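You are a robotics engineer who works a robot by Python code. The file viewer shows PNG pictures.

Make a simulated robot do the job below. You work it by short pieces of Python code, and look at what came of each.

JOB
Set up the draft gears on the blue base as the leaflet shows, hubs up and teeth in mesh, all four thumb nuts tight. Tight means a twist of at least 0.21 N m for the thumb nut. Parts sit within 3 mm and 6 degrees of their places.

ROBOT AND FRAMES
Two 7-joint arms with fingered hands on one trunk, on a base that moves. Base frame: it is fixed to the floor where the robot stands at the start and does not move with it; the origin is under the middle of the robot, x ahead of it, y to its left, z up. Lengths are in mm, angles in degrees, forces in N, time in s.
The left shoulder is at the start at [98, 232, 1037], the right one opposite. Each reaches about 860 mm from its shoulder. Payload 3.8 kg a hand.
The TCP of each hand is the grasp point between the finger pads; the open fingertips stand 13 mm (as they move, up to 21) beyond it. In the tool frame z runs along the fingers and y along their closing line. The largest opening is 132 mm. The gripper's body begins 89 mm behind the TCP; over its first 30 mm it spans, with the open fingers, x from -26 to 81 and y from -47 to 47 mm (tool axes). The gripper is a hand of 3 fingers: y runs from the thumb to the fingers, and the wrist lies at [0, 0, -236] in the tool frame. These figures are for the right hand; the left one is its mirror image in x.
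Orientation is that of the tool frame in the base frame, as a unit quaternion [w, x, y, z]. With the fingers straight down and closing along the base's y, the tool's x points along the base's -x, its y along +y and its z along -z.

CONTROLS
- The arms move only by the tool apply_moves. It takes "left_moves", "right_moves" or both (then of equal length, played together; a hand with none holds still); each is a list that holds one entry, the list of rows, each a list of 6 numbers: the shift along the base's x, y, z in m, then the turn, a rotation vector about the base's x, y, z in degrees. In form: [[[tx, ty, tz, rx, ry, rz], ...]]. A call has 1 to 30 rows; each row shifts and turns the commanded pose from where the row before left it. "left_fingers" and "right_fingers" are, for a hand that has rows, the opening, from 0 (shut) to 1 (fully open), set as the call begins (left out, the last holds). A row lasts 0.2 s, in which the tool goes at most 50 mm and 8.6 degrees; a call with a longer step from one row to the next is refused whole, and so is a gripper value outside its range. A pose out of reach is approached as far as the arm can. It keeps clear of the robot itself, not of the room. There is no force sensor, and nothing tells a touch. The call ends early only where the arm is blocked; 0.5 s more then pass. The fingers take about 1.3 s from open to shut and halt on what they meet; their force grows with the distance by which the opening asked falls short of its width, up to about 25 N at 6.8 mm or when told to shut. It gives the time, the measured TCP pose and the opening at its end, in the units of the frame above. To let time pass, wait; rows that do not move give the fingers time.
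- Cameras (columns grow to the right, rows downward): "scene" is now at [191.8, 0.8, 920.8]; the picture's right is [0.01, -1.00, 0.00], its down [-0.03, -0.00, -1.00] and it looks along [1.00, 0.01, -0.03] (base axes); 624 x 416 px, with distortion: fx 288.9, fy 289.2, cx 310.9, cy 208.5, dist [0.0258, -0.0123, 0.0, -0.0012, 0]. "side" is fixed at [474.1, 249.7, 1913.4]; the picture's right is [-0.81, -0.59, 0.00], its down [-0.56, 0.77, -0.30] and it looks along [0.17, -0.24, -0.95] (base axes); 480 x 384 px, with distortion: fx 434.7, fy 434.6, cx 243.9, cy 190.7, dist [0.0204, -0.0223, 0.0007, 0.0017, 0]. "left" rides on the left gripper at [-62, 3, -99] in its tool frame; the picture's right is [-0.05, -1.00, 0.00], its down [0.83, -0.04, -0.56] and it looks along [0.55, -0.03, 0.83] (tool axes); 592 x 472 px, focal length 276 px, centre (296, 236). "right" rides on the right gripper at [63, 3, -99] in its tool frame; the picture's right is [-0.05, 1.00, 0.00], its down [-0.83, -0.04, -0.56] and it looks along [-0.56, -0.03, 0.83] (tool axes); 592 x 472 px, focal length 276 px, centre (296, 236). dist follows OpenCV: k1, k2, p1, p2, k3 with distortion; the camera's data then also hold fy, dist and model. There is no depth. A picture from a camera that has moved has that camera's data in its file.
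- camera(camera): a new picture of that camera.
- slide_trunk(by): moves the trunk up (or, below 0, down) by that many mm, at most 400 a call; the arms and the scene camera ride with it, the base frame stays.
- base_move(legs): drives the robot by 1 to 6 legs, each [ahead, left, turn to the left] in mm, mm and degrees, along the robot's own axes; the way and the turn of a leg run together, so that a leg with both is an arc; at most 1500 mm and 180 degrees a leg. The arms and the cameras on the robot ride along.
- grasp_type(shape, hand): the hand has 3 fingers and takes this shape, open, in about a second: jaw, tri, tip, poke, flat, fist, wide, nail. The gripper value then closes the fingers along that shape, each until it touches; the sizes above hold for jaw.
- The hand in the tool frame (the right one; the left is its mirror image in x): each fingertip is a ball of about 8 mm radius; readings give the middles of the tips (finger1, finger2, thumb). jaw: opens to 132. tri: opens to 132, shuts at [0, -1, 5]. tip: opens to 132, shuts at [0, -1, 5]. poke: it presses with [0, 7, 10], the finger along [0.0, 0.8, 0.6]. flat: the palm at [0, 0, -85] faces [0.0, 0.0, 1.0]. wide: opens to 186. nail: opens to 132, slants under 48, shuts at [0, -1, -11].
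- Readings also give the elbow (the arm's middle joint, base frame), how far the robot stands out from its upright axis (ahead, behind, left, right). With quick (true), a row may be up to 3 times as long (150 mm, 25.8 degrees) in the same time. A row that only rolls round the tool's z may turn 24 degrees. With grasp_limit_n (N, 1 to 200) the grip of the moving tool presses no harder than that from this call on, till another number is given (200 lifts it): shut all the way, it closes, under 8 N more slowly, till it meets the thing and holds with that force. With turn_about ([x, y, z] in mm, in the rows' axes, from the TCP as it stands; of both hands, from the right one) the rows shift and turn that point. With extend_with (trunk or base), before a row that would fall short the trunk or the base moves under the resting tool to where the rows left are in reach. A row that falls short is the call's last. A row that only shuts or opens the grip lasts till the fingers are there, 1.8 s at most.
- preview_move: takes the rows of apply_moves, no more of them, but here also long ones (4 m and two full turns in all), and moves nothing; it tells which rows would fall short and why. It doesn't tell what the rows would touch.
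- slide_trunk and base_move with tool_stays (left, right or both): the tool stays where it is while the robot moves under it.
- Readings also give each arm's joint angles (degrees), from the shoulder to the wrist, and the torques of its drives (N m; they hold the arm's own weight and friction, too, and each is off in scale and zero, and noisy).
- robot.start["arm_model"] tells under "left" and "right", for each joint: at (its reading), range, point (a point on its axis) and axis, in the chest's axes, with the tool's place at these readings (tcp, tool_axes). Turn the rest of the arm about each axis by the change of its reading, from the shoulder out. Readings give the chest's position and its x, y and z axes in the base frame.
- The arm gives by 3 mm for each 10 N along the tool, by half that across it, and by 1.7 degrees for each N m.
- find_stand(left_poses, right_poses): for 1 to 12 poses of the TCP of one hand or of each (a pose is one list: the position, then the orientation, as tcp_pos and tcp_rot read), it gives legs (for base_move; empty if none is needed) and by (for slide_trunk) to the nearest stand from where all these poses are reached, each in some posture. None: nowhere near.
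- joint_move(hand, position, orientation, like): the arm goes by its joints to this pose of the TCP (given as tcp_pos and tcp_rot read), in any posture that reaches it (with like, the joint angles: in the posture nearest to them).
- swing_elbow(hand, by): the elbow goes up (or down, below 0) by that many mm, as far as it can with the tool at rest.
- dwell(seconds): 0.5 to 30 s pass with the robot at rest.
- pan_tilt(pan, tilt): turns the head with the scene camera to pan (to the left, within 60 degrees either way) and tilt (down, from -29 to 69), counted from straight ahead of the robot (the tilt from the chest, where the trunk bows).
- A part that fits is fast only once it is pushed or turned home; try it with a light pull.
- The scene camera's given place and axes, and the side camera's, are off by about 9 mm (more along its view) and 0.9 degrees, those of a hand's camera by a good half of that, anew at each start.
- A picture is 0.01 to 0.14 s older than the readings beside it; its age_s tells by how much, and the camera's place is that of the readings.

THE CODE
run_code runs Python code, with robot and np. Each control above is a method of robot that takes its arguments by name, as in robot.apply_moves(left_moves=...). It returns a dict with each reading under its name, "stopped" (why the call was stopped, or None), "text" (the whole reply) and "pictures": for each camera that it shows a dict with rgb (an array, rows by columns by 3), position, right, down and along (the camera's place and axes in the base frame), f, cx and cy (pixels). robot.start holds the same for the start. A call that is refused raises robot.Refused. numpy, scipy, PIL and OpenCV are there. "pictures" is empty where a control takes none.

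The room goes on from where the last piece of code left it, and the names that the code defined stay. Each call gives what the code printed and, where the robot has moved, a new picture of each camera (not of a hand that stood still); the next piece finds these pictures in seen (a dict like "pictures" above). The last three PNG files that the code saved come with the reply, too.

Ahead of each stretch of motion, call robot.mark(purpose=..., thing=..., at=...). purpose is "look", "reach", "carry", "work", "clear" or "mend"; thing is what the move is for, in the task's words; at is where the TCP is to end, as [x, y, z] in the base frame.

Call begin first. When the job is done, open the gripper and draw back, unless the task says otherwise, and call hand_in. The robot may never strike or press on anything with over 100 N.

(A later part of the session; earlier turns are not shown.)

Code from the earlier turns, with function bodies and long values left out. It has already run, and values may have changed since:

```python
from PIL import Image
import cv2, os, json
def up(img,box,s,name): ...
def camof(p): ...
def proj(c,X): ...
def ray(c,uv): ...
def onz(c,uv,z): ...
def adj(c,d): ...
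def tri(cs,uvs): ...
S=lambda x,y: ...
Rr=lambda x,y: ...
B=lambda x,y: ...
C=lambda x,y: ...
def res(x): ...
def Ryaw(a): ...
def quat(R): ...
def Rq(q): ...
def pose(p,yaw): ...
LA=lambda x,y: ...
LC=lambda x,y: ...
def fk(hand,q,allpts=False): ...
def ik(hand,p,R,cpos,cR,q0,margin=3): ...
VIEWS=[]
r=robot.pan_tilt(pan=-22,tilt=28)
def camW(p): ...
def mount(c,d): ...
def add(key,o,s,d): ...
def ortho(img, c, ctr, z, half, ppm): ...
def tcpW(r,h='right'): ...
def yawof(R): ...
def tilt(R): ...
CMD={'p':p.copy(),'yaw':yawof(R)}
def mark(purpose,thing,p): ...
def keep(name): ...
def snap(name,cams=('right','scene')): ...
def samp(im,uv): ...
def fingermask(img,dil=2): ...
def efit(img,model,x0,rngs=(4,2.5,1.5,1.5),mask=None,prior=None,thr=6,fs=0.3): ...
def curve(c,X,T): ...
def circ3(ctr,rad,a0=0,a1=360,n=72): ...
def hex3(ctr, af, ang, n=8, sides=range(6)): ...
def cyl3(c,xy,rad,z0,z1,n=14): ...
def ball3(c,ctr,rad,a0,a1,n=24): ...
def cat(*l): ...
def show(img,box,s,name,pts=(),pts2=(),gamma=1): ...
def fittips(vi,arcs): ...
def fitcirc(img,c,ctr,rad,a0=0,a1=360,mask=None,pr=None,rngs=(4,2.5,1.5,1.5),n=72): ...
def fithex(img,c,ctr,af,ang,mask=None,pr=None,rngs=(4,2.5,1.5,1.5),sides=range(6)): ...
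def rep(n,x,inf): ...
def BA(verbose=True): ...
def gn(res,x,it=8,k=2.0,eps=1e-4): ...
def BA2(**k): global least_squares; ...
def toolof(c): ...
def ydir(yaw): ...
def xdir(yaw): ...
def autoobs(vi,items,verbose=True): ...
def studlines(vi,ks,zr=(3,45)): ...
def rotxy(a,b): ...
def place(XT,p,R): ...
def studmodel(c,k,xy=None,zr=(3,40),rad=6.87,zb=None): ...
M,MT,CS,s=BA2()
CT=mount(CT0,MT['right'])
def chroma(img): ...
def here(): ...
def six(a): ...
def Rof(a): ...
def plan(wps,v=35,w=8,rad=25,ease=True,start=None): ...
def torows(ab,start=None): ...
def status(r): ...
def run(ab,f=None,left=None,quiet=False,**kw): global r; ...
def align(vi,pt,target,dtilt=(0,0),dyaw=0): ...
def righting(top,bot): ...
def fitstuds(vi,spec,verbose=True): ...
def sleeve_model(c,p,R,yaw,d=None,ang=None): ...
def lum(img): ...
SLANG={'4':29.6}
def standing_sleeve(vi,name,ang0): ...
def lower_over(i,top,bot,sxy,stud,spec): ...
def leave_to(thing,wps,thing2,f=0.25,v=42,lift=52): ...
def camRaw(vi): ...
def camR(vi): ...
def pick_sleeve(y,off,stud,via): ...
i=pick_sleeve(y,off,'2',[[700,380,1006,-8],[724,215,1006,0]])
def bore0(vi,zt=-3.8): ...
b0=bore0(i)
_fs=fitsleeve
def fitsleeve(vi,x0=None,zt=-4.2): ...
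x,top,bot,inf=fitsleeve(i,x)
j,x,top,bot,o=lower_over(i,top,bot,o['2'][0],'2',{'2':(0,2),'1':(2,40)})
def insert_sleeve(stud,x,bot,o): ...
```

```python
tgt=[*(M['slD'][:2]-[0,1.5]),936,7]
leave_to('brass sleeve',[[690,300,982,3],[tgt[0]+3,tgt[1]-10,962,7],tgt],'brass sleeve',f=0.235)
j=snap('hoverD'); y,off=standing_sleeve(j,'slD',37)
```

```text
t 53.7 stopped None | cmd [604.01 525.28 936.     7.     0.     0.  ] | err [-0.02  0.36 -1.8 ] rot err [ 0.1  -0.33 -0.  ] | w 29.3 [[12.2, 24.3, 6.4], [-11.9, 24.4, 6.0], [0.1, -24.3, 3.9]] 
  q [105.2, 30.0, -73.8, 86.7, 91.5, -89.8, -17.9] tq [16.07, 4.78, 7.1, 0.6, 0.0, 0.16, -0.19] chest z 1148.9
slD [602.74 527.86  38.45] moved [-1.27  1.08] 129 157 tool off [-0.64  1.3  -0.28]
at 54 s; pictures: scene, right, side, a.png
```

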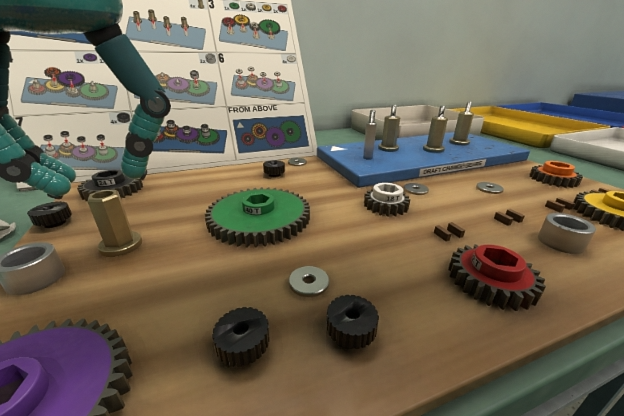

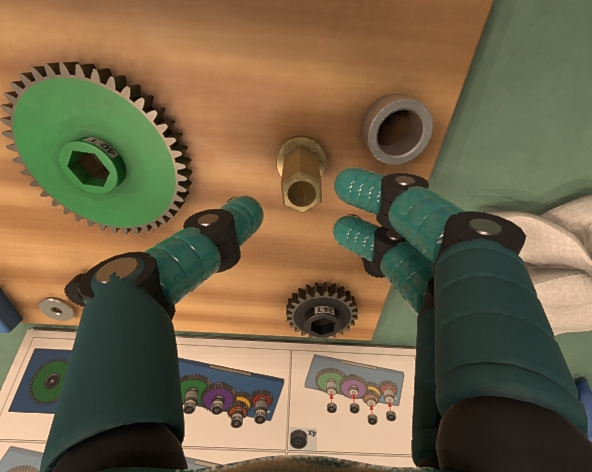

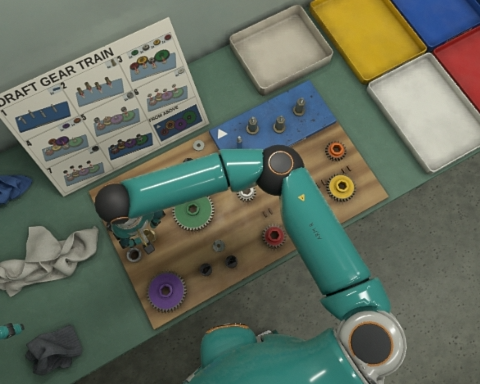

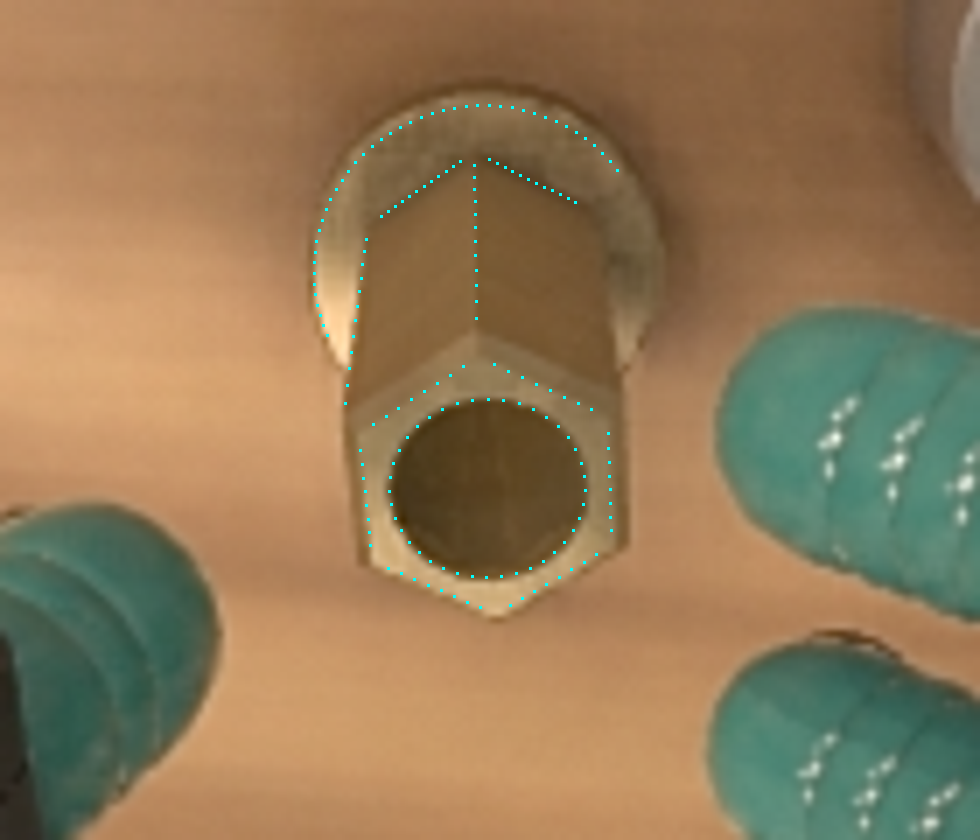

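```python
i=pick_sleeve(y,off,'1',[[660,380,1004,4],[692,262,1005,0]])
x,top,bot,inf=fitsleeve(i); o=fitstuds(i,{'1':(1,14)})
show(VIEWS[i][1]['right']['rgb'],(250,125,360,255),7,'a.png',[inf['p']]+[a[1]['p'] for a in o.values()],gamma=.8)
```

```text
t 56.1 stopped None | cmd [603.9  525.12 908.4    8.45   0.     0.  ] | err [0.85 0.1  0.5 ] rot err [-0.01 -0.36  0.06] | w 11.9 [[12.4, 14.4, 5.4], [-11.8, 14.5, 5.3], [-0.3, -13.3, 3.8]] 
  q [102.8, 29.5, -75.1, 86.8, 89.3, -87.9, -19.4] tq [16.84, 5.07, 7.71, 0.53, 0.12, 0.11, -0.14] chest z 1148.9
sleeve in tool [ 0.42  1.78 -4.2  -0.27  0.84 -0.57] top [605.64 525.85 913.04] bottom [604.96 525.52 863.64] 132 174 0.28 tool off [ 2.44 -0.96  0.44]
t 59.0 stopped None | cmd [698.68 222.91 998.     0.     0.     0.  ] | err [-0.79 -1.19  0.6 ] rot err [-0.2  -0.16  0.23] | w 12.0 [[12.4, 14.4, 5.4], [-11.8, 14.5, 5.3], [-0.3, -13.3, 3.8]] 
  q [100.0, 65.2, -68.4, 81.4, 96.1, -96.0, -50.8] tq [16.46, 5.83, 7.46, 0.28, 0.02, 0.02, -0.11] chest z 1147.5
sleeve in tool [ 0.27  2.25 -4.2  -2.14  0.61 -0.99] top [ 698.72  223.92 1003.2 ] bottom [698.21 222.07 953.83] 125 171 0.34 tool off [ 0.34 -1.25  1.01]
stud 1 [698.07 224.39] [-0.11  0.09] 19 21
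at 59 s; pictures: scene, right, side, a.png
```

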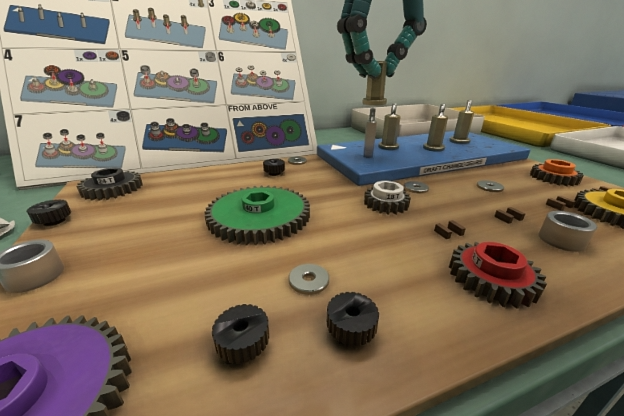

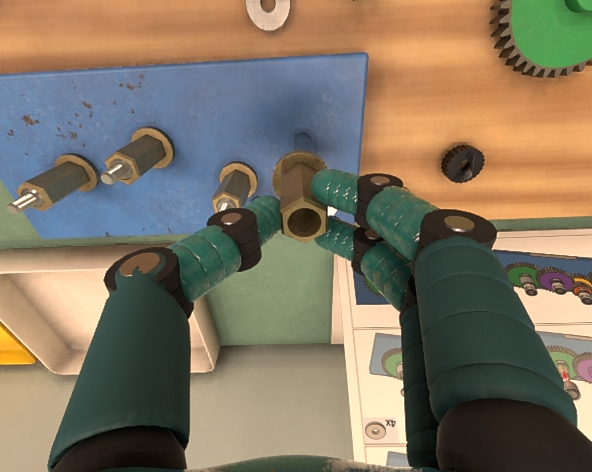

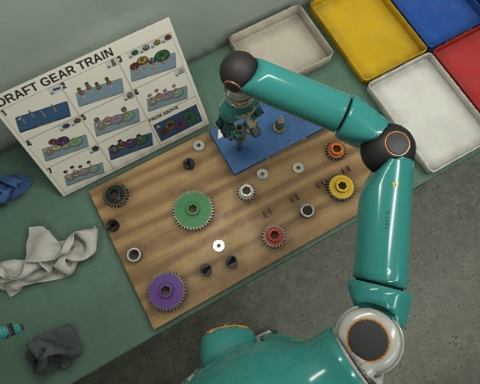

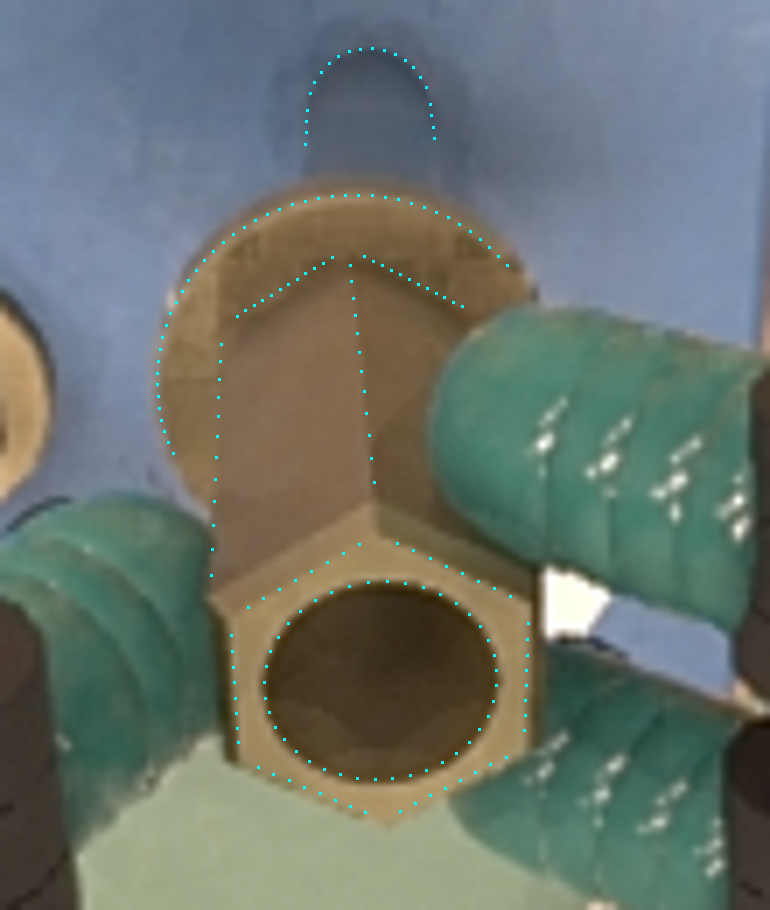

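```python
top=top-[0.4,0,0]; bot=bot+[0,0.2,0]
j,x,top,bot,o=lower_over(i,top,bot,o['1'][0],'1',{'1':(0,2)})
assert np.abs(o['1'][0]-bot[:2]).max()<1.6
insert_sleeve('1',x,bot,o); print(SLANG)
```

```text
[698.44 223.52 980.62   0.     1.92  -0.13]
t 60.3 stopped None | cmd [698.44 223.52 980.62   0.     1.92  -0.13] | err [ 0.95 -0.77  0.08] rot err [ 0.07 -0.36  0.11] | w 12.0 [[12.4, 14.4, 5.4], [-11.8, 14.5, 5.3], [-0.3, -13.3, 3.8]] 
  q [97.4, 65.6, -67.7, 82.1, 96.4, -93.1, -51.3] tq [15.79, 5.83, 7.63, -0.06, 0.08, 0.2, -0.14] chest z 1147.5
sleeve in tool [ 0.21  2.25 -4.2   0.21 -0.56 -0.43] top [699.26 224.58 985.45] bottom [699.74 224.77 936.06] 136 169 0.24 tool off [ 1.08 -1.04  0.56]
stud 1 [697.69 224.15] [-0.49 -0.16] 19 20
Traceback (most recent call last):
  File "code42", line 4, in <module>
    assert np.abs(o['1'][0]-bot[:2]).max()<1.6
           ^^^^^^^^^^^^^^^^^^^^^^^^^^^^^^^^^^^
AssertionError
at 60 s; pictures: scene, right, side, a.png
```

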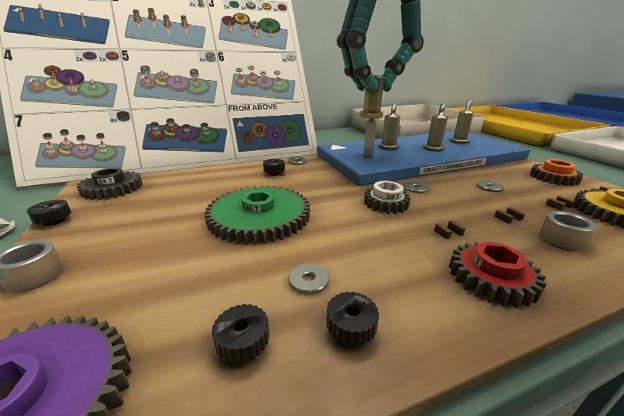

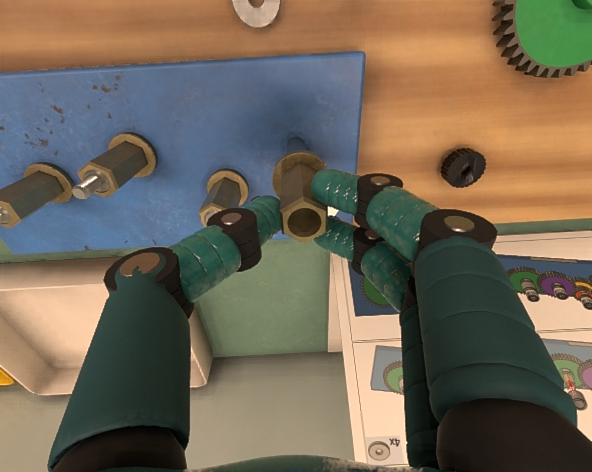

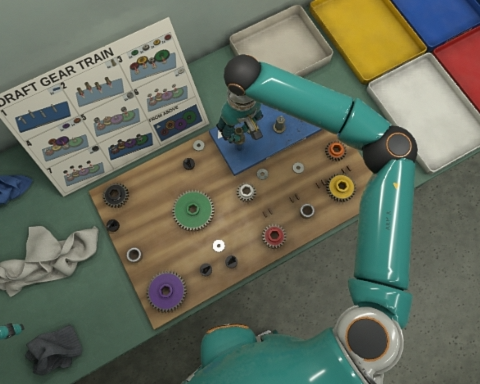

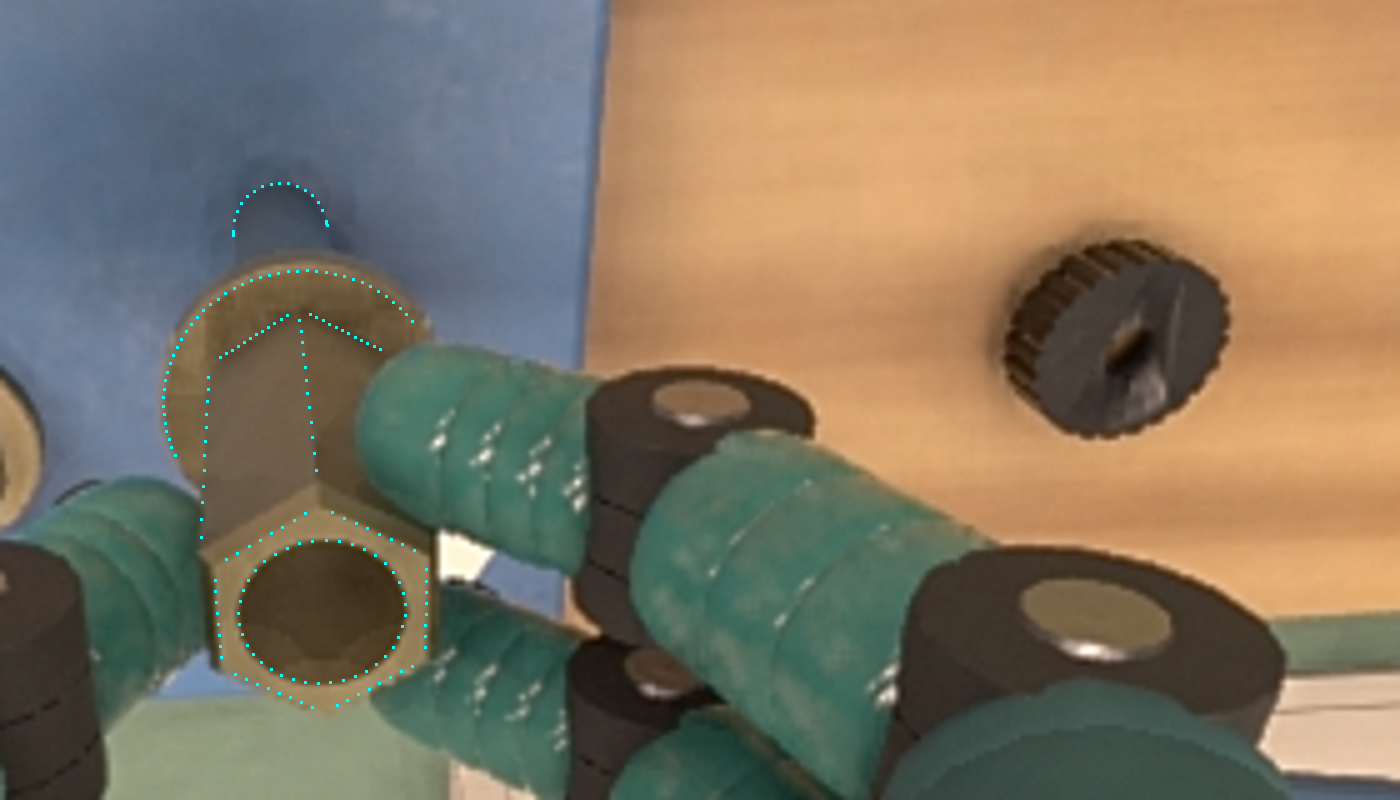

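```python
insert_sleeve('1',x,bot-[0.5,0,0],o); print(SLANG)
```

```text
d [-1.55 -0.62]
t 61.5 stopped None | cmd [696.89 222.9  968.62   0.     1.92  -0.13] | err [ 1.5  -0.84  0.28] rot err [-0.04 -0.39  0.11] | w 12.0 [[12.4, 14.4, 5.4], [-11.8, 14.5, 5.3], [-0.3, -13.3, 3.8]] 
  q [96.0, 65.7, -67.8, 83.0, 95.7, -91.8, -50.9] tq [15.73, 5.88, 7.51, 0.18, 0.14, 0.16, -0.1] chest z 1147.4
sleeve in tool [ 0.26  2.27 -4.2   0.21 -0.89 -0.44] top [698.22 224.27 972.84] bottom [698.99 224.46 923.44] 131 172 0.26 tool off [ 1.63 -0.75 -0.06]
t 63.0 stopped None | cmd [696.89 222.9  927.2    0.     1.92  -0.13] | err [ 2.18 -0.41 -0.5 ] rot err [ 0.05 -0.25  0.23] | w 11.5 [[11.5, 12.9, 4.8], [-11.8, 14.5, 5.3], [-0.3, -13.3, 3.8]] 
  q [92.7, 65.0, -70.0, 83.6, 94.0, -86.9, -50.8] tq [14.39, 6.01, 6.77, 0.76, 0.56, -0.45, -0.12] chest z 1148.0
sleeve in tool [-0.05  2.26 -4.2  -0.52  0.83 -1.47] top [697.03 224.73 931.56] bottom [696.32 224.28 882.17] 121 158 0.26 tool off [ 0.14 -0.28  0.09]
{'4': 29.6, '3': np.float64(29.037645009585322), '2': np.float64(29.049884690816427), '1': np.float64(28.53472285480901)}
at 63 s; pictures: scene, right, side, a.png
```

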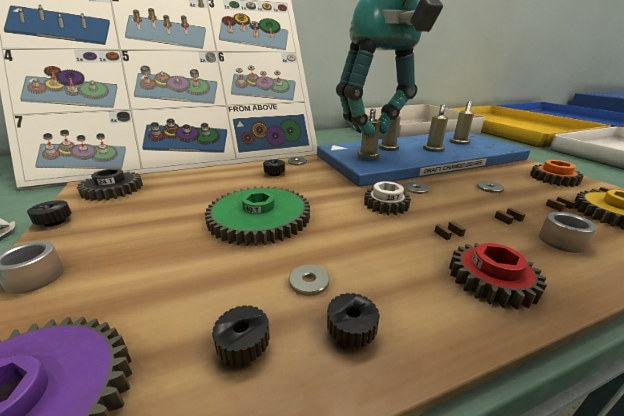

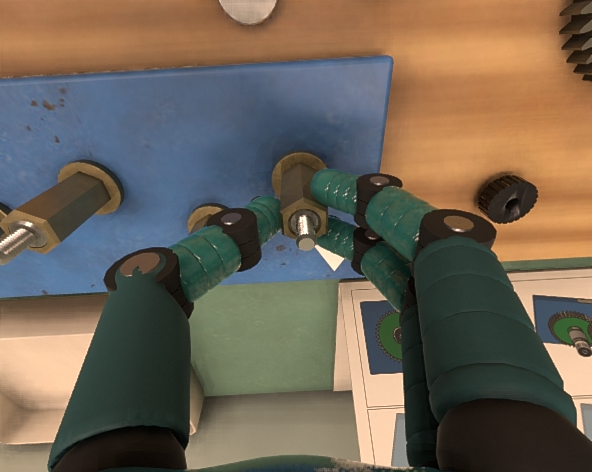

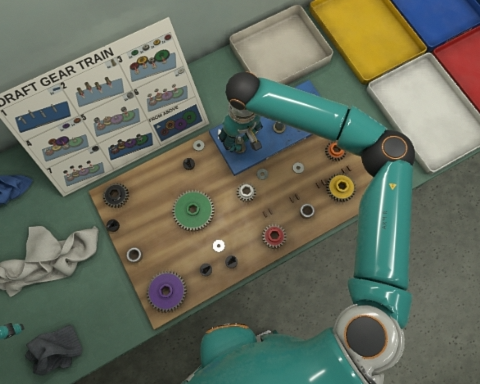

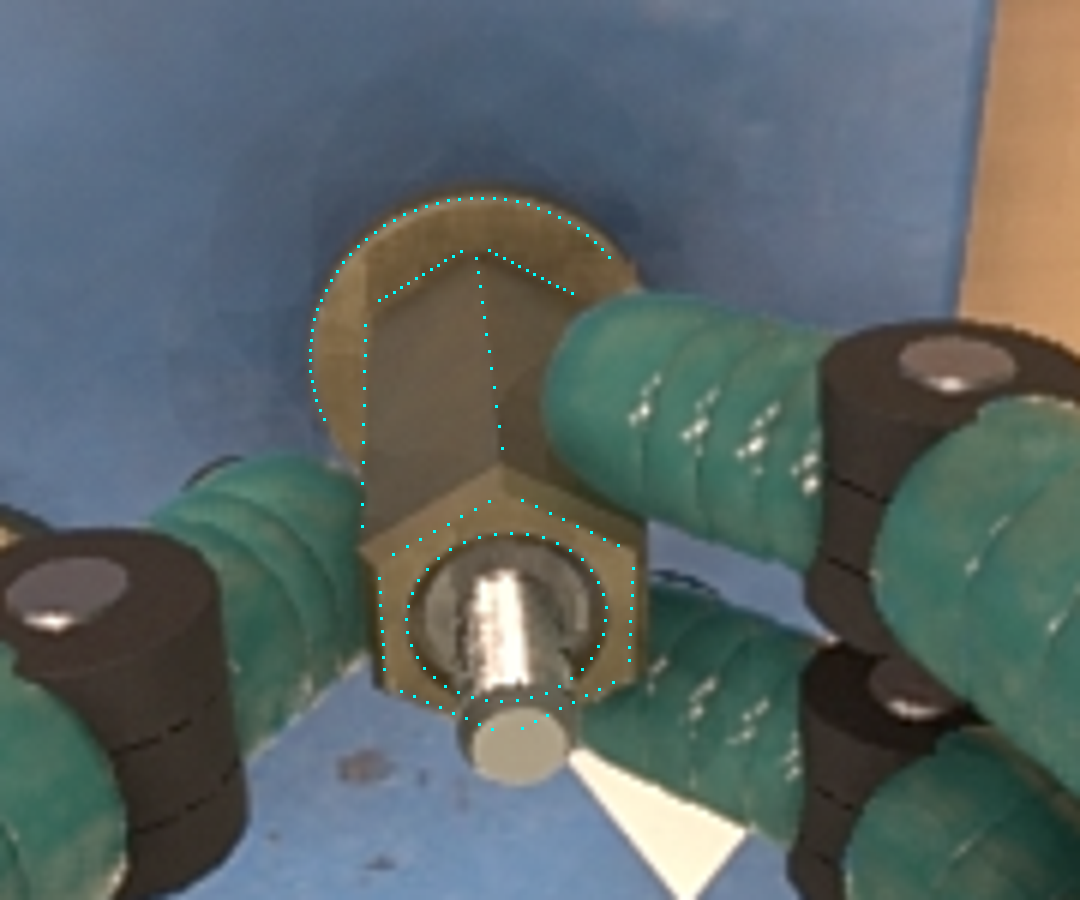

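```python
print([(k,v[0]) for k,v in enumerate(VIEWS)])
GN=dict(red=22,yellow=28,white=18,green=40,orange=20,purple=36); MOD=2.5
def fitdisc(vi,name,ctr):
    img=VIEWS[vi][1]['right']['rgb']; c=camR(vi); fm=fingermask(img) if name!='green' else None; Rr_=MOD*GN[name]/2-4.2
    x,inf=efit(img,lambda x:curve(c,*circ3([ctr[0],ctr[1],x[0]],x[1],n=90)),[875,Rr_],rngs=(4,3,2,1.5),mask=fm); print(name,'disc z,r',x,inf['inl'],inf['n']); return x,inf
ims=[]
for vi,name,a0 in ((4,'red',28),(27,'green',0)):
    img=VIEWS[vi][1]['right']['rgb']; c=camR(vi); best=None
    for a in (0,20,40):
        x,inf=fithex(img,c,M[name],20.4,a,rngs=(5,3,2,1.5))
        if best is None or inf['inl']>best[1]['inl']: best=(x,inf)
    x,inf=best; print(name,x,inf['inl'])
    xh,ih=fitcirc(img,c,[*x[:2],M[name][2]],16.5,rngs=(3,2,1.5)); print('hub',xh,ih['inl'])
    d,i2=fitdisc(vi,name,x)
    H=MOD*GN[name]/2+8
    ims.append(cv2.resize(ortho(img,c,x,d[0],H,10),(720,720)))
Image.fromarray(np.hstack(ims)).save('a.png')
```

```text
[(0, 'start'), (1, 'up'), (2, 'stand'), (3, 'hoverA'), (4, 'atA'), (5, 'gripA'), (6, 'overS4'), (7, 'onS4'), (8, 'inS4'), (9, 'downS4'), (10, 'hoverB'), (11, 'grip'), (12, 'over3'), (13, 'on3'), (14, 'rest'), (15, 'in'), (16, 'down'), (17, 'seat3'), (18, 'hoverC'), (19, 'grip'), (20, 'over2'), (21, 'on2'), (22, 'in'), (23, 'down'), (24, 'hoverD'), (25, 'grip'), (26, 'over1'), (27, 'on1'), (28, 'in'), (29, 'down')]
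red [457.89 259.42  20.39  27.88] 48
hub [457.53 259.88  15.9 ] 29
red disc z,r [875.66  22.98] 89 89
green [612.13 403.34  20.4    0.  ] 0
hub [611.27 402.61  16.21] 2
green disc z,r [874.66  45.12] 23 24
at 63 s; pictures: a.png
```

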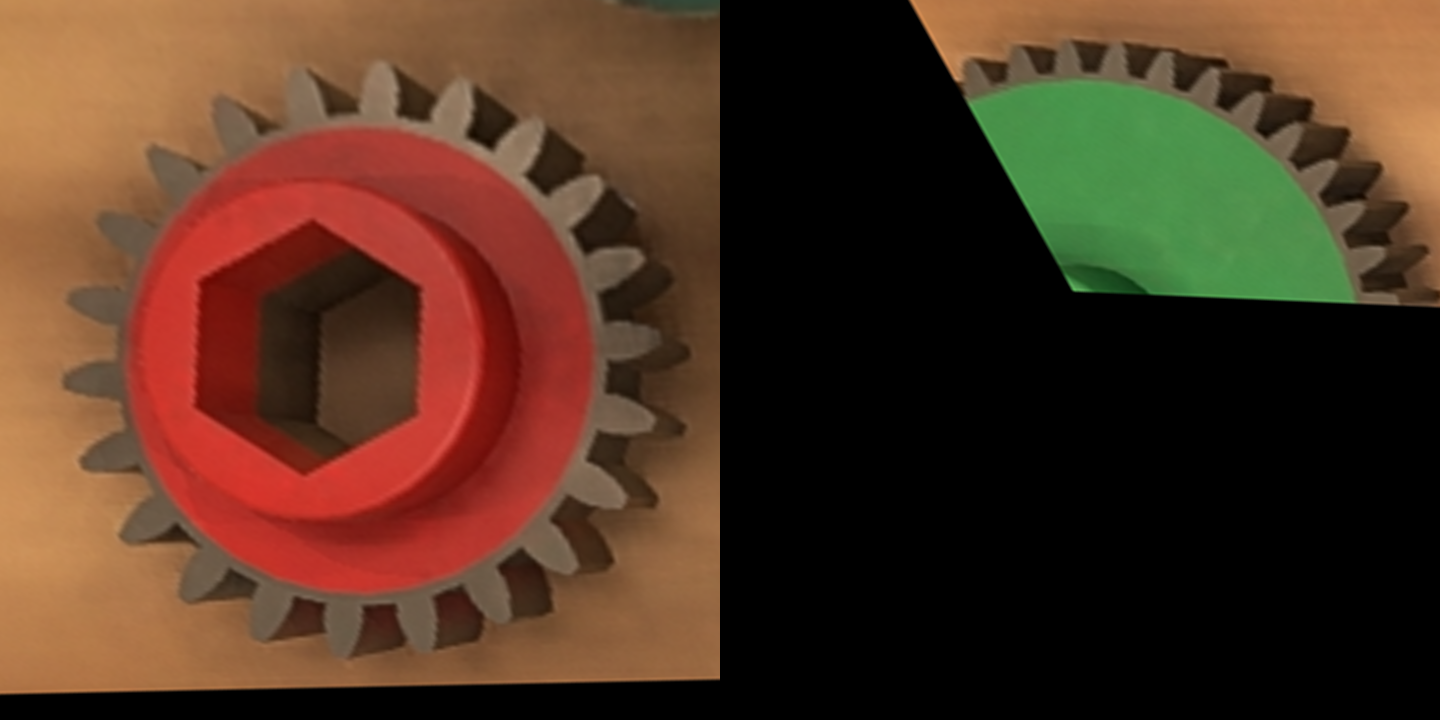

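```python
HUBH=9.4; ZF=875.6
def tooth3(N,ph,back=0.35,radii=(-1.6,-0.5,0.6,1.6),teeth=None):
    rp=MOD*N/2; rb=rp*np.cos(np.radians(20)); inv=lambda r:(lambda a:np.tan(a)-a)(np.arccos(np.minimum(rb/r,1)))
    rr=rp+np.array(radii); hf=lambda r:(np.pi*MOD/2-back)/(2*rp)+inv(rp)-inv(r)
    ks=np.arange(N) if teeth is None else np.array(teeth)
    base=np.radians(ph+360*ks/N)[:,None,None]; sg=np.array([-1,1])[None,:,None]
    def pt(r): a=base+sg*hf(r)[None,None,:]; return np.stack([r*np.cos(a),r*np.sin(a),0*a],-1).reshape(-1,3)
    X=pt(rr); T=(pt(rr+.01)-X)/.01; return X,T
def gearparts(name,hexa,ph,hub=True):
    N=GN[name]; parts=[hex3([0,0,HUBH],20.4,hexa),circ3([0,0,0],MOD*N/2-4.5,n=max(60,3*N))]
    if ph is not None: X,T=tooth3(N,ph); parts.append((X-[0,0,.3],T))
    return cat(*parts)
def occl(c,X,cyls):
    """True where the sight line to X passes a vertical cylinder (xy, r, z0, z1)"""
    out=np.zeros(len(X),bool)
    for xy,rad,z0,z1 in cyls:
        for z in np.linspace(z0,z1,max(2,int((z1-z0)/2))):
            t=(z-X[:,2])/(c['t'][2]-X[:,2]); q=X+t[:,None]*(c['t']-X)
            out|=(t>0.005)&(np.linalg.norm(q[:,:2]-xy,axis=1)<rad)
    return out
def gmask(img,name):
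    m=fingermask(img,2)
    f=img.astype(float); dark=(f.max(-1)<62)&(f[...,0]<f[...,1]*1.35)&(f[...,2]>f[...,1]*.8)
    dark=cv2.morphologyEx(dark.astype('u1'),cv2.MORPH_OPEN,np.ones((9,9),'u1'))
    return m|(cv2.dilate(dark,np.ones((5,5),'u1'))>0)
def phase0(img,c,ctr,Rg,name,mask,cyls=()):
    N=GN[name]; a=np.radians(np.arange(0,360,.25)); im=lum(img); best=[]
    ph=np.arange(0,360/N,360/N/40); sc=[]
    for p_ in ph:
        X,T=tooth3(N,p_); Xw=(X-[0,0,.3])@Rg.T+ctr; p,t=curve(c,Xw,T@Rg.T); nrm=np.c_[-t[:,1],t[:,0]]; nrm/=np.linalg.norm(nrm,axis=1)[:,None]
        ok=(p[:,0]>2)&(p[:,1]>2)&(p[:,0]<590)&(p[:,1]<470)&~occl(c,Xw,cyls); ok&=~mask[np.clip(p[:,1].astype(int),0,471),np.clip(p[:,0].astype(int),0,591)]
        g=np.abs(samp(im,p+.7*nrm)-samp(im,p-.7*nrm))[:,0]
        # the top of a tooth is of one shade: punish a change across its middle
        Xm=Xw.reshape(N,2,-1,3); q1=proj(c,(.8*Xm[:,0]+.2*Xm[:,1]).reshape(-1,3)); q2=proj(c,(.2*Xm[:,0]+.8*Xm[:,1]).reshape(-1,3))
        col1=samp(img.astype(float),q1); col2=samp(img.astype(float),q2); okm=ok.reshape(N,2,-1).all(1).ravel()
        cm=(col1+col2)/2; spread=np.abs(cm[okm]-np.median(cm[okm],0)).sum(1).mean()+np.abs(col1-col2)[okm].sum(1).mean()
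        sc.append(np.sqrt(g[ok]).mean()**2-0.4*spread)
    return ph[int(np.argmax(sc))]
def fitgear(vi,name,ctr0,hexa=None,ph=None,free_tilt=False,free_z=False,tilt0=(0,0),cyls=(),usehex=True,verbose=True,wide=5):
    img=VIEWS[vi][1]['right']['rgb']; c=camR(vi); fm=gmask(img,name); N=GN[name]; ctr0=np.array(ctr0,float)
    def mk(x,withteeth,keep=None,raw=False):
        X,T=gearparts(name,x[5],x[6] if withteeth else None); X,T=place((X,T),x[:3],rotxy(x[3],x[4]))
        if raw: return X
        return curve(c,X[keep],T[keep])
    def keeps(x,wt,hx=True):
        X=mk(x,wt,raw=True); k=np.ones(len(X),bool)
        k[48:]=~occl(c,X[48:],[(x[:2],17.2,x[2]+.5,x[2]+HUBH)]); k&=~occl(c,X,cyls)
        if not(hx and usehex): k[:48]=False
        return k
    pr=[99,99,3 if free_z else .002,3 if free_tilt else .002,3 if free_tilt else .002,99,99]
    x=np.r_[ctr0,tilt0,hexa or 0,0]; k=keeps(x,False,False); p0=list(pr); p0[2:5]=[.002]*3
    x,inf=efit(img,lambda x:mk(x,False,k),x,rngs=(wide,3,2,1.5),mask=fm,prior=p0)
    if usehex:
        best=None
        for a in ([hexa] if hexa is not None else [0,15,30,45]):
            x[5]=a; k=keeps(x,False); y,inf=efit(img,lambda x:mk(x,False,k),x,rngs=(3,2,1.5),mask=fm,prior=pr)
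            if best is None or inf['inl']>best[1]['inl']: best=(y,inf)
        x=best[0]
    x[6]=phase0(img,c,x[:3],rotxy(x[3],x[4]),name,fm,list(cyls)+[(x[:2],17.2,x[2]+.5,x[2]+HUBH)]) if ph is None else ph
    k=keeps(x,True); x,inf=efit(lum(img) if False else img,lambda x:mk(x,True,k),x,rngs=(1.5,1.2,1),mask=fm,prior=pr,thr=5)
    x[5]%=60; x[6]%=360/N
    if verbose: print(name,'ctr',x[:3],'tilt',x[3:5],'hex %.2f'%x[5],'phase %.2f'%x[6],inf['inl'],inf['n'],'%.2f'%inf['med'])
    return x,inf
def showfit(vi,infs,name='a.png',W=1300,gamma=.8,pad=14):
    p=np.vstack([i['p'] for i in infs]); lo=np.maximum(p.min(0)-pad,0); hi=np.minimum(p.max(0)+pad,[592,472]); s_=min(W/(hi-lo)[0],1100/(hi-lo)[1],9)
    return show(VIEWS[vi][1]['right']['rgb'],(*lo,*hi),s_,name,[i['p'] for i in infs],gamma=gamma)
GP={}
GP['red'],inf=fitgear(4,'red',[*M['red'][:2],ZF]); showfit(4,[inf],'a.png',W=800)
GP['green'],inf=fitgear(24,'green',[*M['green'][:2],ZF]); showfit(24,[inf],'b.png')
fitgear(18,'green',[*M['green'][:2],ZF]); fitgear(24,'green',[*M['green'][:2],ZF],free_z=True,free_tilt=True)
GP['white'],inf=fitgear(4,'white',[*M['white'][:2],ZF]); GP['yellow'],inf=fitgear(3,'yellow',[*M['yellow'][:2],ZF]); GP['orange'],inf=fitgear(3,'orange',[*M['orange'][:2],ZF]); GP['purple'],inf=fitgear(2,'purple',[*M['purple'][:2],ZF])
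```

```text
red ctr [457.87 259.49 875.6 ] tilt [-0.  0.] hex 27.86 phase 12.61 227 280 0.25
green ctr [609.52 403.99 875.6 ] tilt [-0. -0.] hex 56.07 phase 2.25 425 475 0.23
green ctr [610.19 403.34 875.6 ] tilt [-0. -0.] hex 54.99 phase 2.32 351 385 0.19
green ctr [609.16 404.72 876.61] tilt [ 0.27 -0.04] hex 56.33 phase 2.33 457 477 0.17
white ctr [589.3  264.51 875.6 ] tilt [-0.  0.] hex 17.67 phase 11.03 118 125 0.20
yellow ctr [484.36  48.79 875.6 ] tilt [0. 0.] hex 15.43 phase 6.84 162 179 0.18
orange ctr [574.57   7.57 875.6 ] tilt [ 0. -0.] hex 27.86 phase 7.72 187 206 0.22
purple ctr [468.22 548.83 875.6 ] tilt [ 0. -0.] hex 17.95 phase 5.23 353 422 0.16
at 63 s; pictures: a.png, b.png
```

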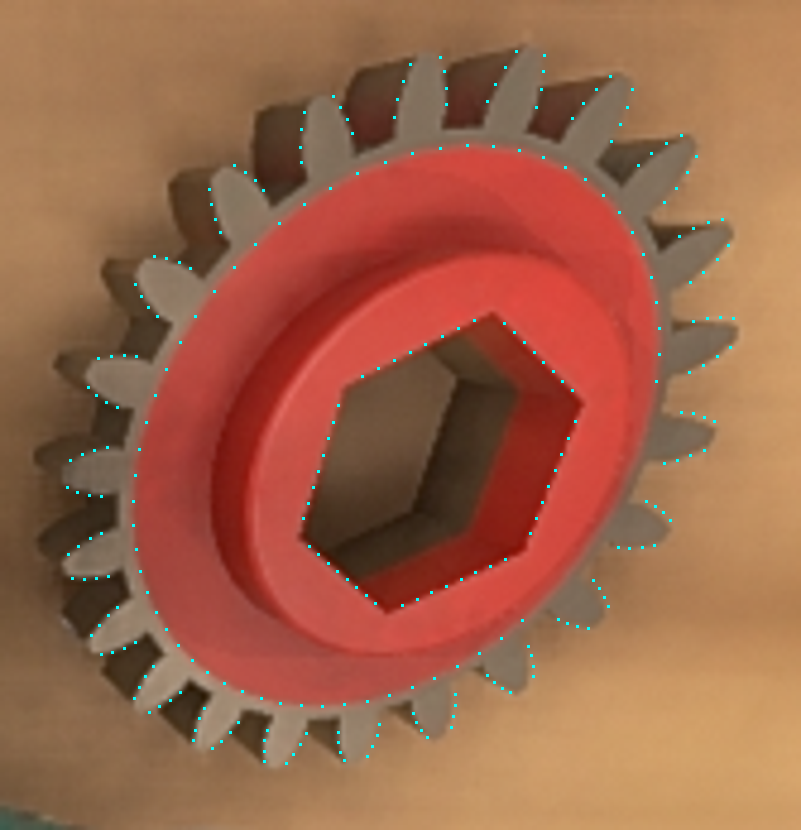

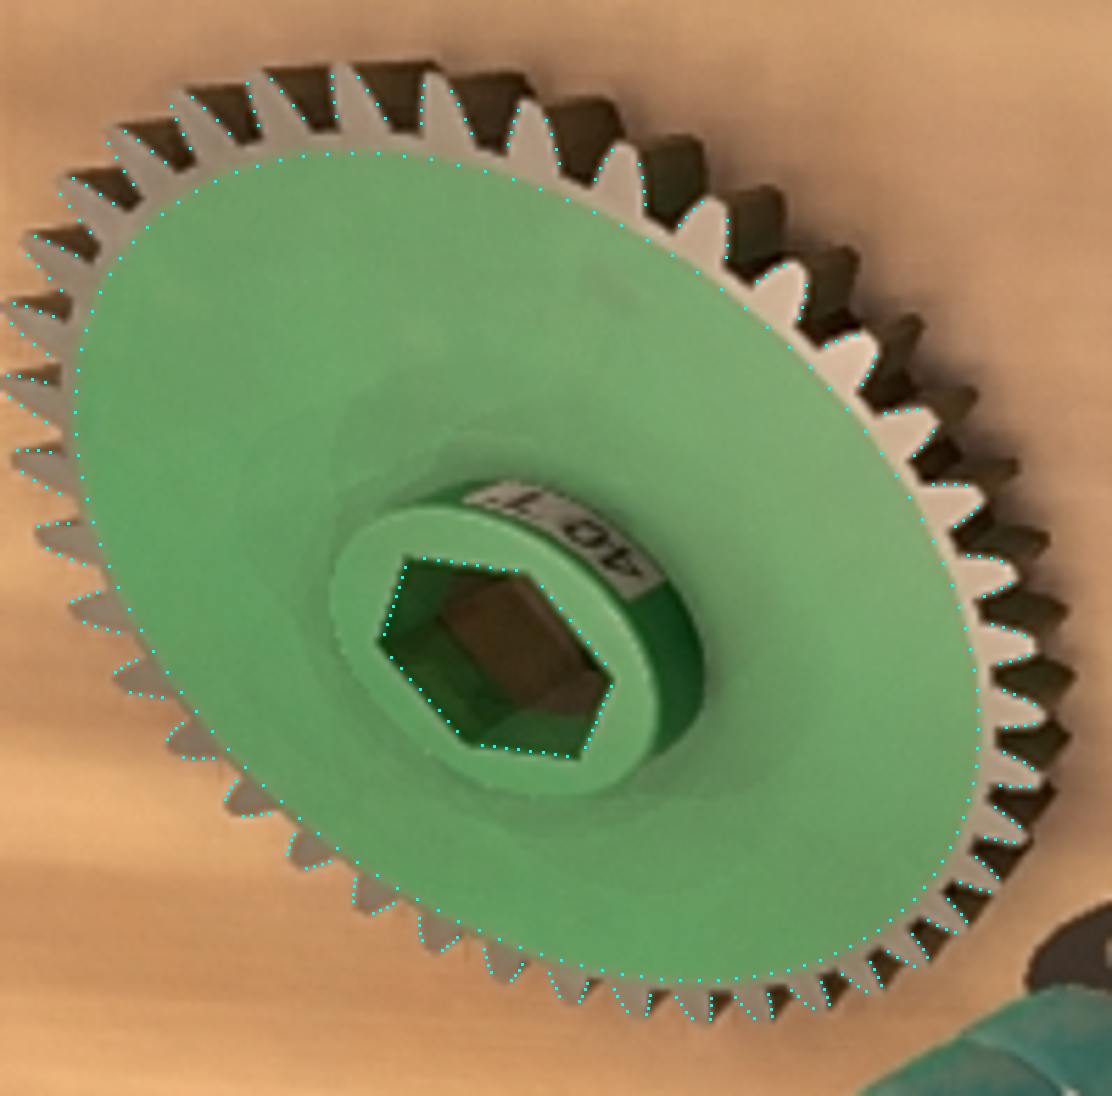

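```python
img=VIEWS[24][1]['right']['rgb']; c=camR(24); x,_=fitgear(24,'green',[*M['green'][:2],ZF],free_z=True,free_tilt=True)
y,inf=efit(img,lambda y:curve(c,*place(tooth3(40,y[0],y[1]),x[:3]-[0,0,y[2]],rotxy(x[3],x[4]))),[x[6],.4,.3],rngs=(1.5,1,1)); print('phase, thinning, dz',y,inf['inl'],inf['n'])
tooth3.__defaults__=(float(np.clip(y[1],.3,.8)),)+tooth3.__defaults__[1:]
cs=CS[(0,'side')]; print('tray near rim',onz(cs,[(263,87),(331,50)],895))
mark('clear','brass sleeve',here()+[0,0,45,0,0,0])
run([here()-[0,0,.5,0,0,0]],f=0.235,quiet=True)
run(plan([here()+[0,0,40,0,0,0]],v=25,ease=False),quiet=True)
tgt=[*GP['green'][:2],903,-55]
mark('reach','green gear',tgt)
ab=plan([[680,290,975,-15],[tgt[0]+4,tgt[1]-8,940,-52],tgt],v=35,rad=30)
pv=robot.preview_move(right_moves=[torows(ab)]); assert 'every row is in reach' in pv['text'],pv['text']
run(ab,f=0.91)
j=snap('hoverG'); g,inf=fitgear(j,'green',GP['green'][:3],hexa=56,free_z=True); showfit(j,[inf])
print(toolof(camR(j))[0]-CMD['p'])
```

```text
green ctr [609.16 404.72 876.61] tilt [ 0.27 -0.04] hex 56.33 phase 2.33 457 477 0.17
phase, thinning, dz [2.33 0.49 0.34] 303 315
tray near rim [[ 816.36   88.03  895.  ]
 [ 825.36 -130.67  895.  ]]
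t 67.3 stopped None | cmd [609.52 403.99 903.   -55.     0.     0.  ] | err [ 2.23  0.66 -1.9 ] rot err [-0.36 -0.02  0.37] | w 120.0 [[11.7, 68.2, 5.3], [-12.5, 68.5, 4.8], [-0.2, -68.9, 3.9]] 
  q [97.1, 48.1, -74.4, 100.0, 89.4, -86.7, 37.6] tq [15.06, 5.37, 7.59, 0.44, 0.07, 0.19, -0.17] chest z 1148.0
green ctr [610.97 404.65 876.23] tilt [ 0. -0.] hex 55.74 phase 2.29 473 488 0.15
[ 1.32  1.12 -0.12]
at 67 s; pictures: scene, right, side, a.png
```

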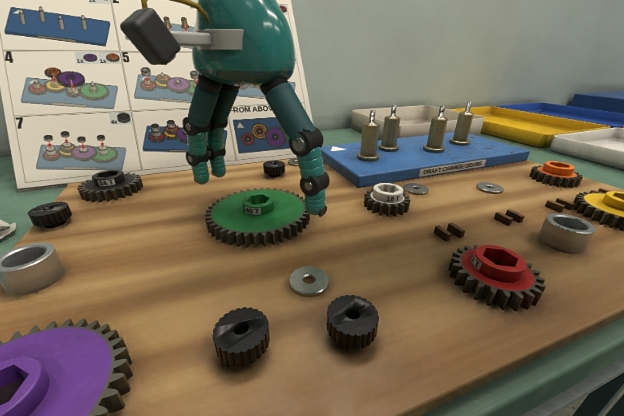

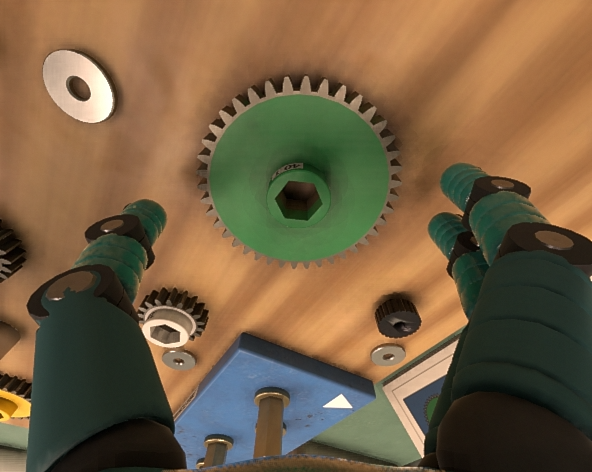

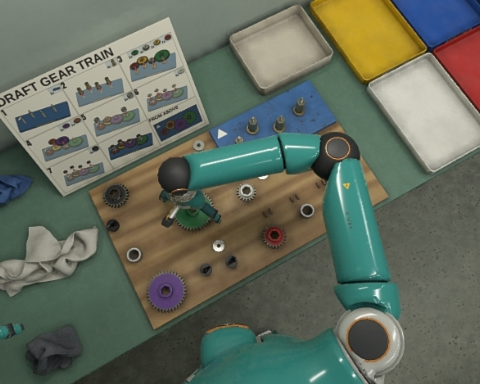

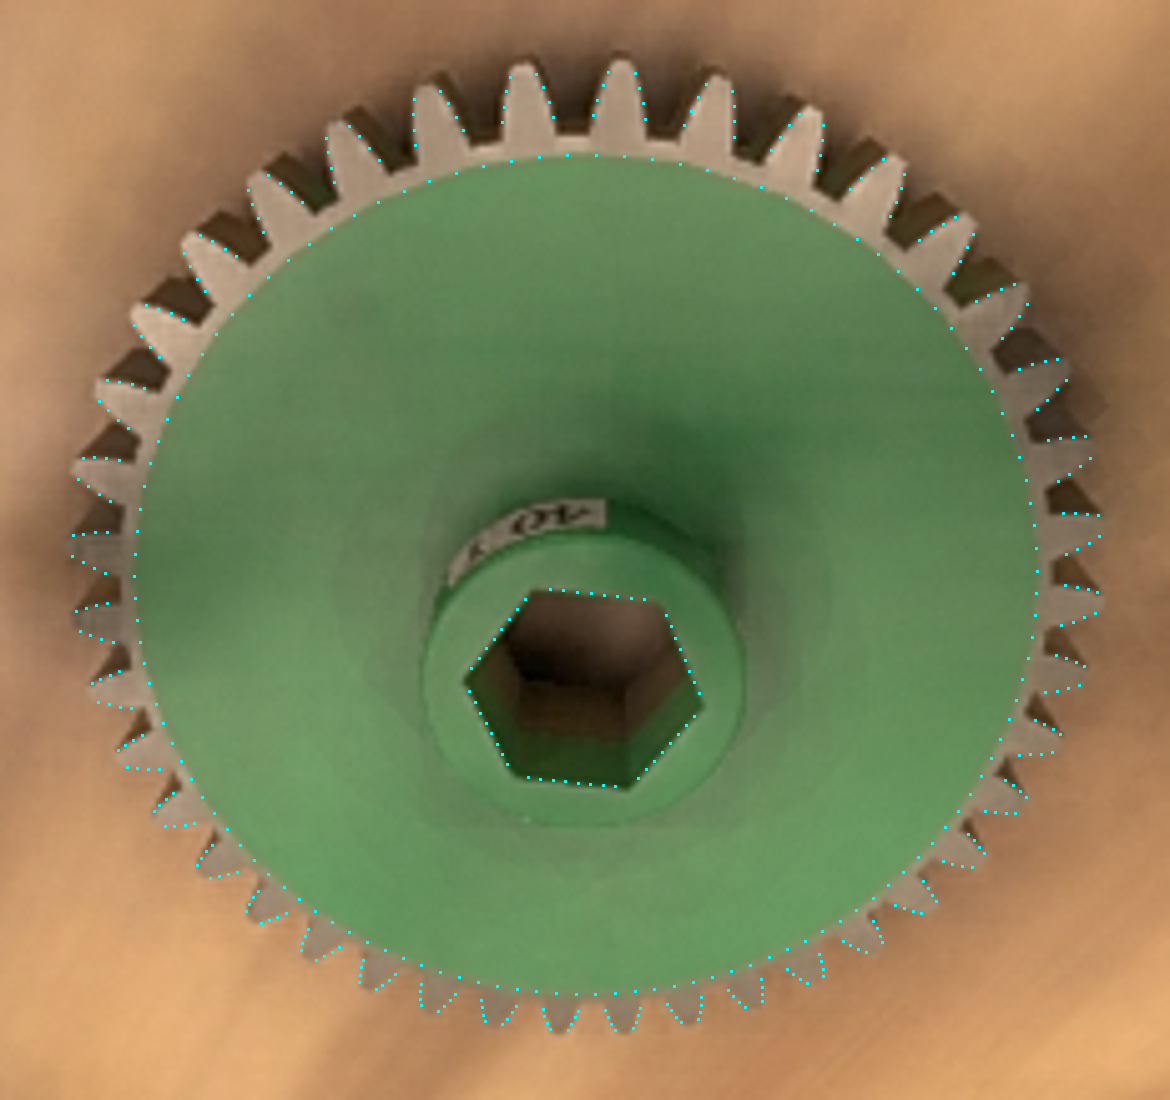

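```python
def grip_gear(j,g,name,yaw=None,force=20,yoff=0.3):
    pT,RT=toolof(camR(j)); yaw=CMD['yaw'] if yaw is None else yaw
    tz=max(t[2] for t in r['right_fingertips'])
    tp=np.r_[g[:2],g[2]-12.3+0.6+8+tz]-yoff*ydir(yaw)
    a=here(); a[:3]+=tp-pT; a[3]=yaw
    mark('reach',name+' gear',a)
    run(plan([a+[0,0,5,0,0,0],a],v=10,rad=3))
    i=snap('at '+name); 
    run([here()],f=0,grasp_limit_n=force)
    return i
def ingear(vi,name,zt,hexa=None,ph=None,**k):
    pT,RT=toolof(camR(vi)); g,inf=fitgear(vi,name,pT+RT@np.array(zt,float),hexa=hexa,ph=ph,free_z=True,free_tilt=True,**k)
    t_=RT.T@(g[:3]-pT); print('   in tool',t_,'tool off',pT-VIEWS[vi][3],'yaw',round(yawof(RT),2)); return g,inf,t_
i=grip_gear(j,g,'green')
g0,inf,t0=ingear(i,'green',[0,.3,1.5],hexa=56)
k=snap('grip green'); g1,inf,t1=ingear(k,'green',t0,hexa=56)
mark('carry','green gear',here()+[0,0,22,0,0,0])
run(plan([here()+[0,0,22,0,0,0]],v=10))
k=snap('lift green'); g2,inf,t2=ingear(k,'green',t1,hexa=g1[5]); showfit(k,[inf])
```

```text
t 68.5 stopped None | cmd [609.4  403.36 877.95 -55.     0.     0.  ] | err [ 0.31 -0.23  1.45] rot err [-0.25 -0.05  0.37] | w 120.0 [[11.7, 68.2, 5.3], [-12.5, 68.5, 4.8], [-0.2, -68.9, 3.9]] 
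  q [96.3, 48.1, -76.8, 100.2, 87.9, -83.9, 37.8] tq [15.07, 4.96, 7.3, 0.6, 0.07, 0.14, -0.21] chest z 1148.1
t 70.6 stopped None | cmd [609.4  403.36 877.95 -55.     0.     0.  ] | err [-0.37 -0.44  1.05] rot err [-0.5   0.37  0.12] | w 97.2 [[12.2, 57.8, 5.0], [-11.8, 57.5, 5.1], [-0.2, -54.5, 4.7]] 
  q [96.4, 47.8, -76.8, 99.9, 88.2, -84.3, 37.9] tq [15.1, 5.19, 6.54, 0.01, -0.39, -0.14, -0.35] chest z 1148.1
green ctr [610.58 404.17 875.69] tilt [ 0.14 -0.01] hex 56.11 phase 2.34 463 483 0.17
   in tool [0.79 1.11 2.86] tool off [ 0.73 -0.46  0.6 ] yaw -54.61
green ctr [610.93 405.   874.74] tilt [0.16 0.09] hex 55.77 phase 2.21 430 454 0.15
   in tool [-0.26  1.42  3.43] tool off [0.24 1.06 0.22] yaw -54.93
t 71.9 stopped None | cmd [609.4  403.36 899.95 -55.     0.     0.  ] | err [ 1.23 -0.79 -0.25] rot err [-0.25 -0.05  0.2 ] | w 37.8 [[11.5, 29.3, 5.5], [-12.8, 29.8, 5.7], [0.4, -25.9, 3.3]] 
  q [98.0, 48.8, -75.3, 100.6, 89.8, -85.9, 37.8] tq [15.8, 5.38, 7.5, 0.71, 0.12, 0.05, -0.15] chest z 1148.1
green ctr [610.41 407.22 894.24] tilt [0.14 1.15] hex 26.74 phase 1.67 81 145 0.54
   in tool [2.57 2.54 5.89] tool off [0.43 0.32 0.19] yaw -54.66
at 72 s; pictures: scene, right, side, a.png
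```

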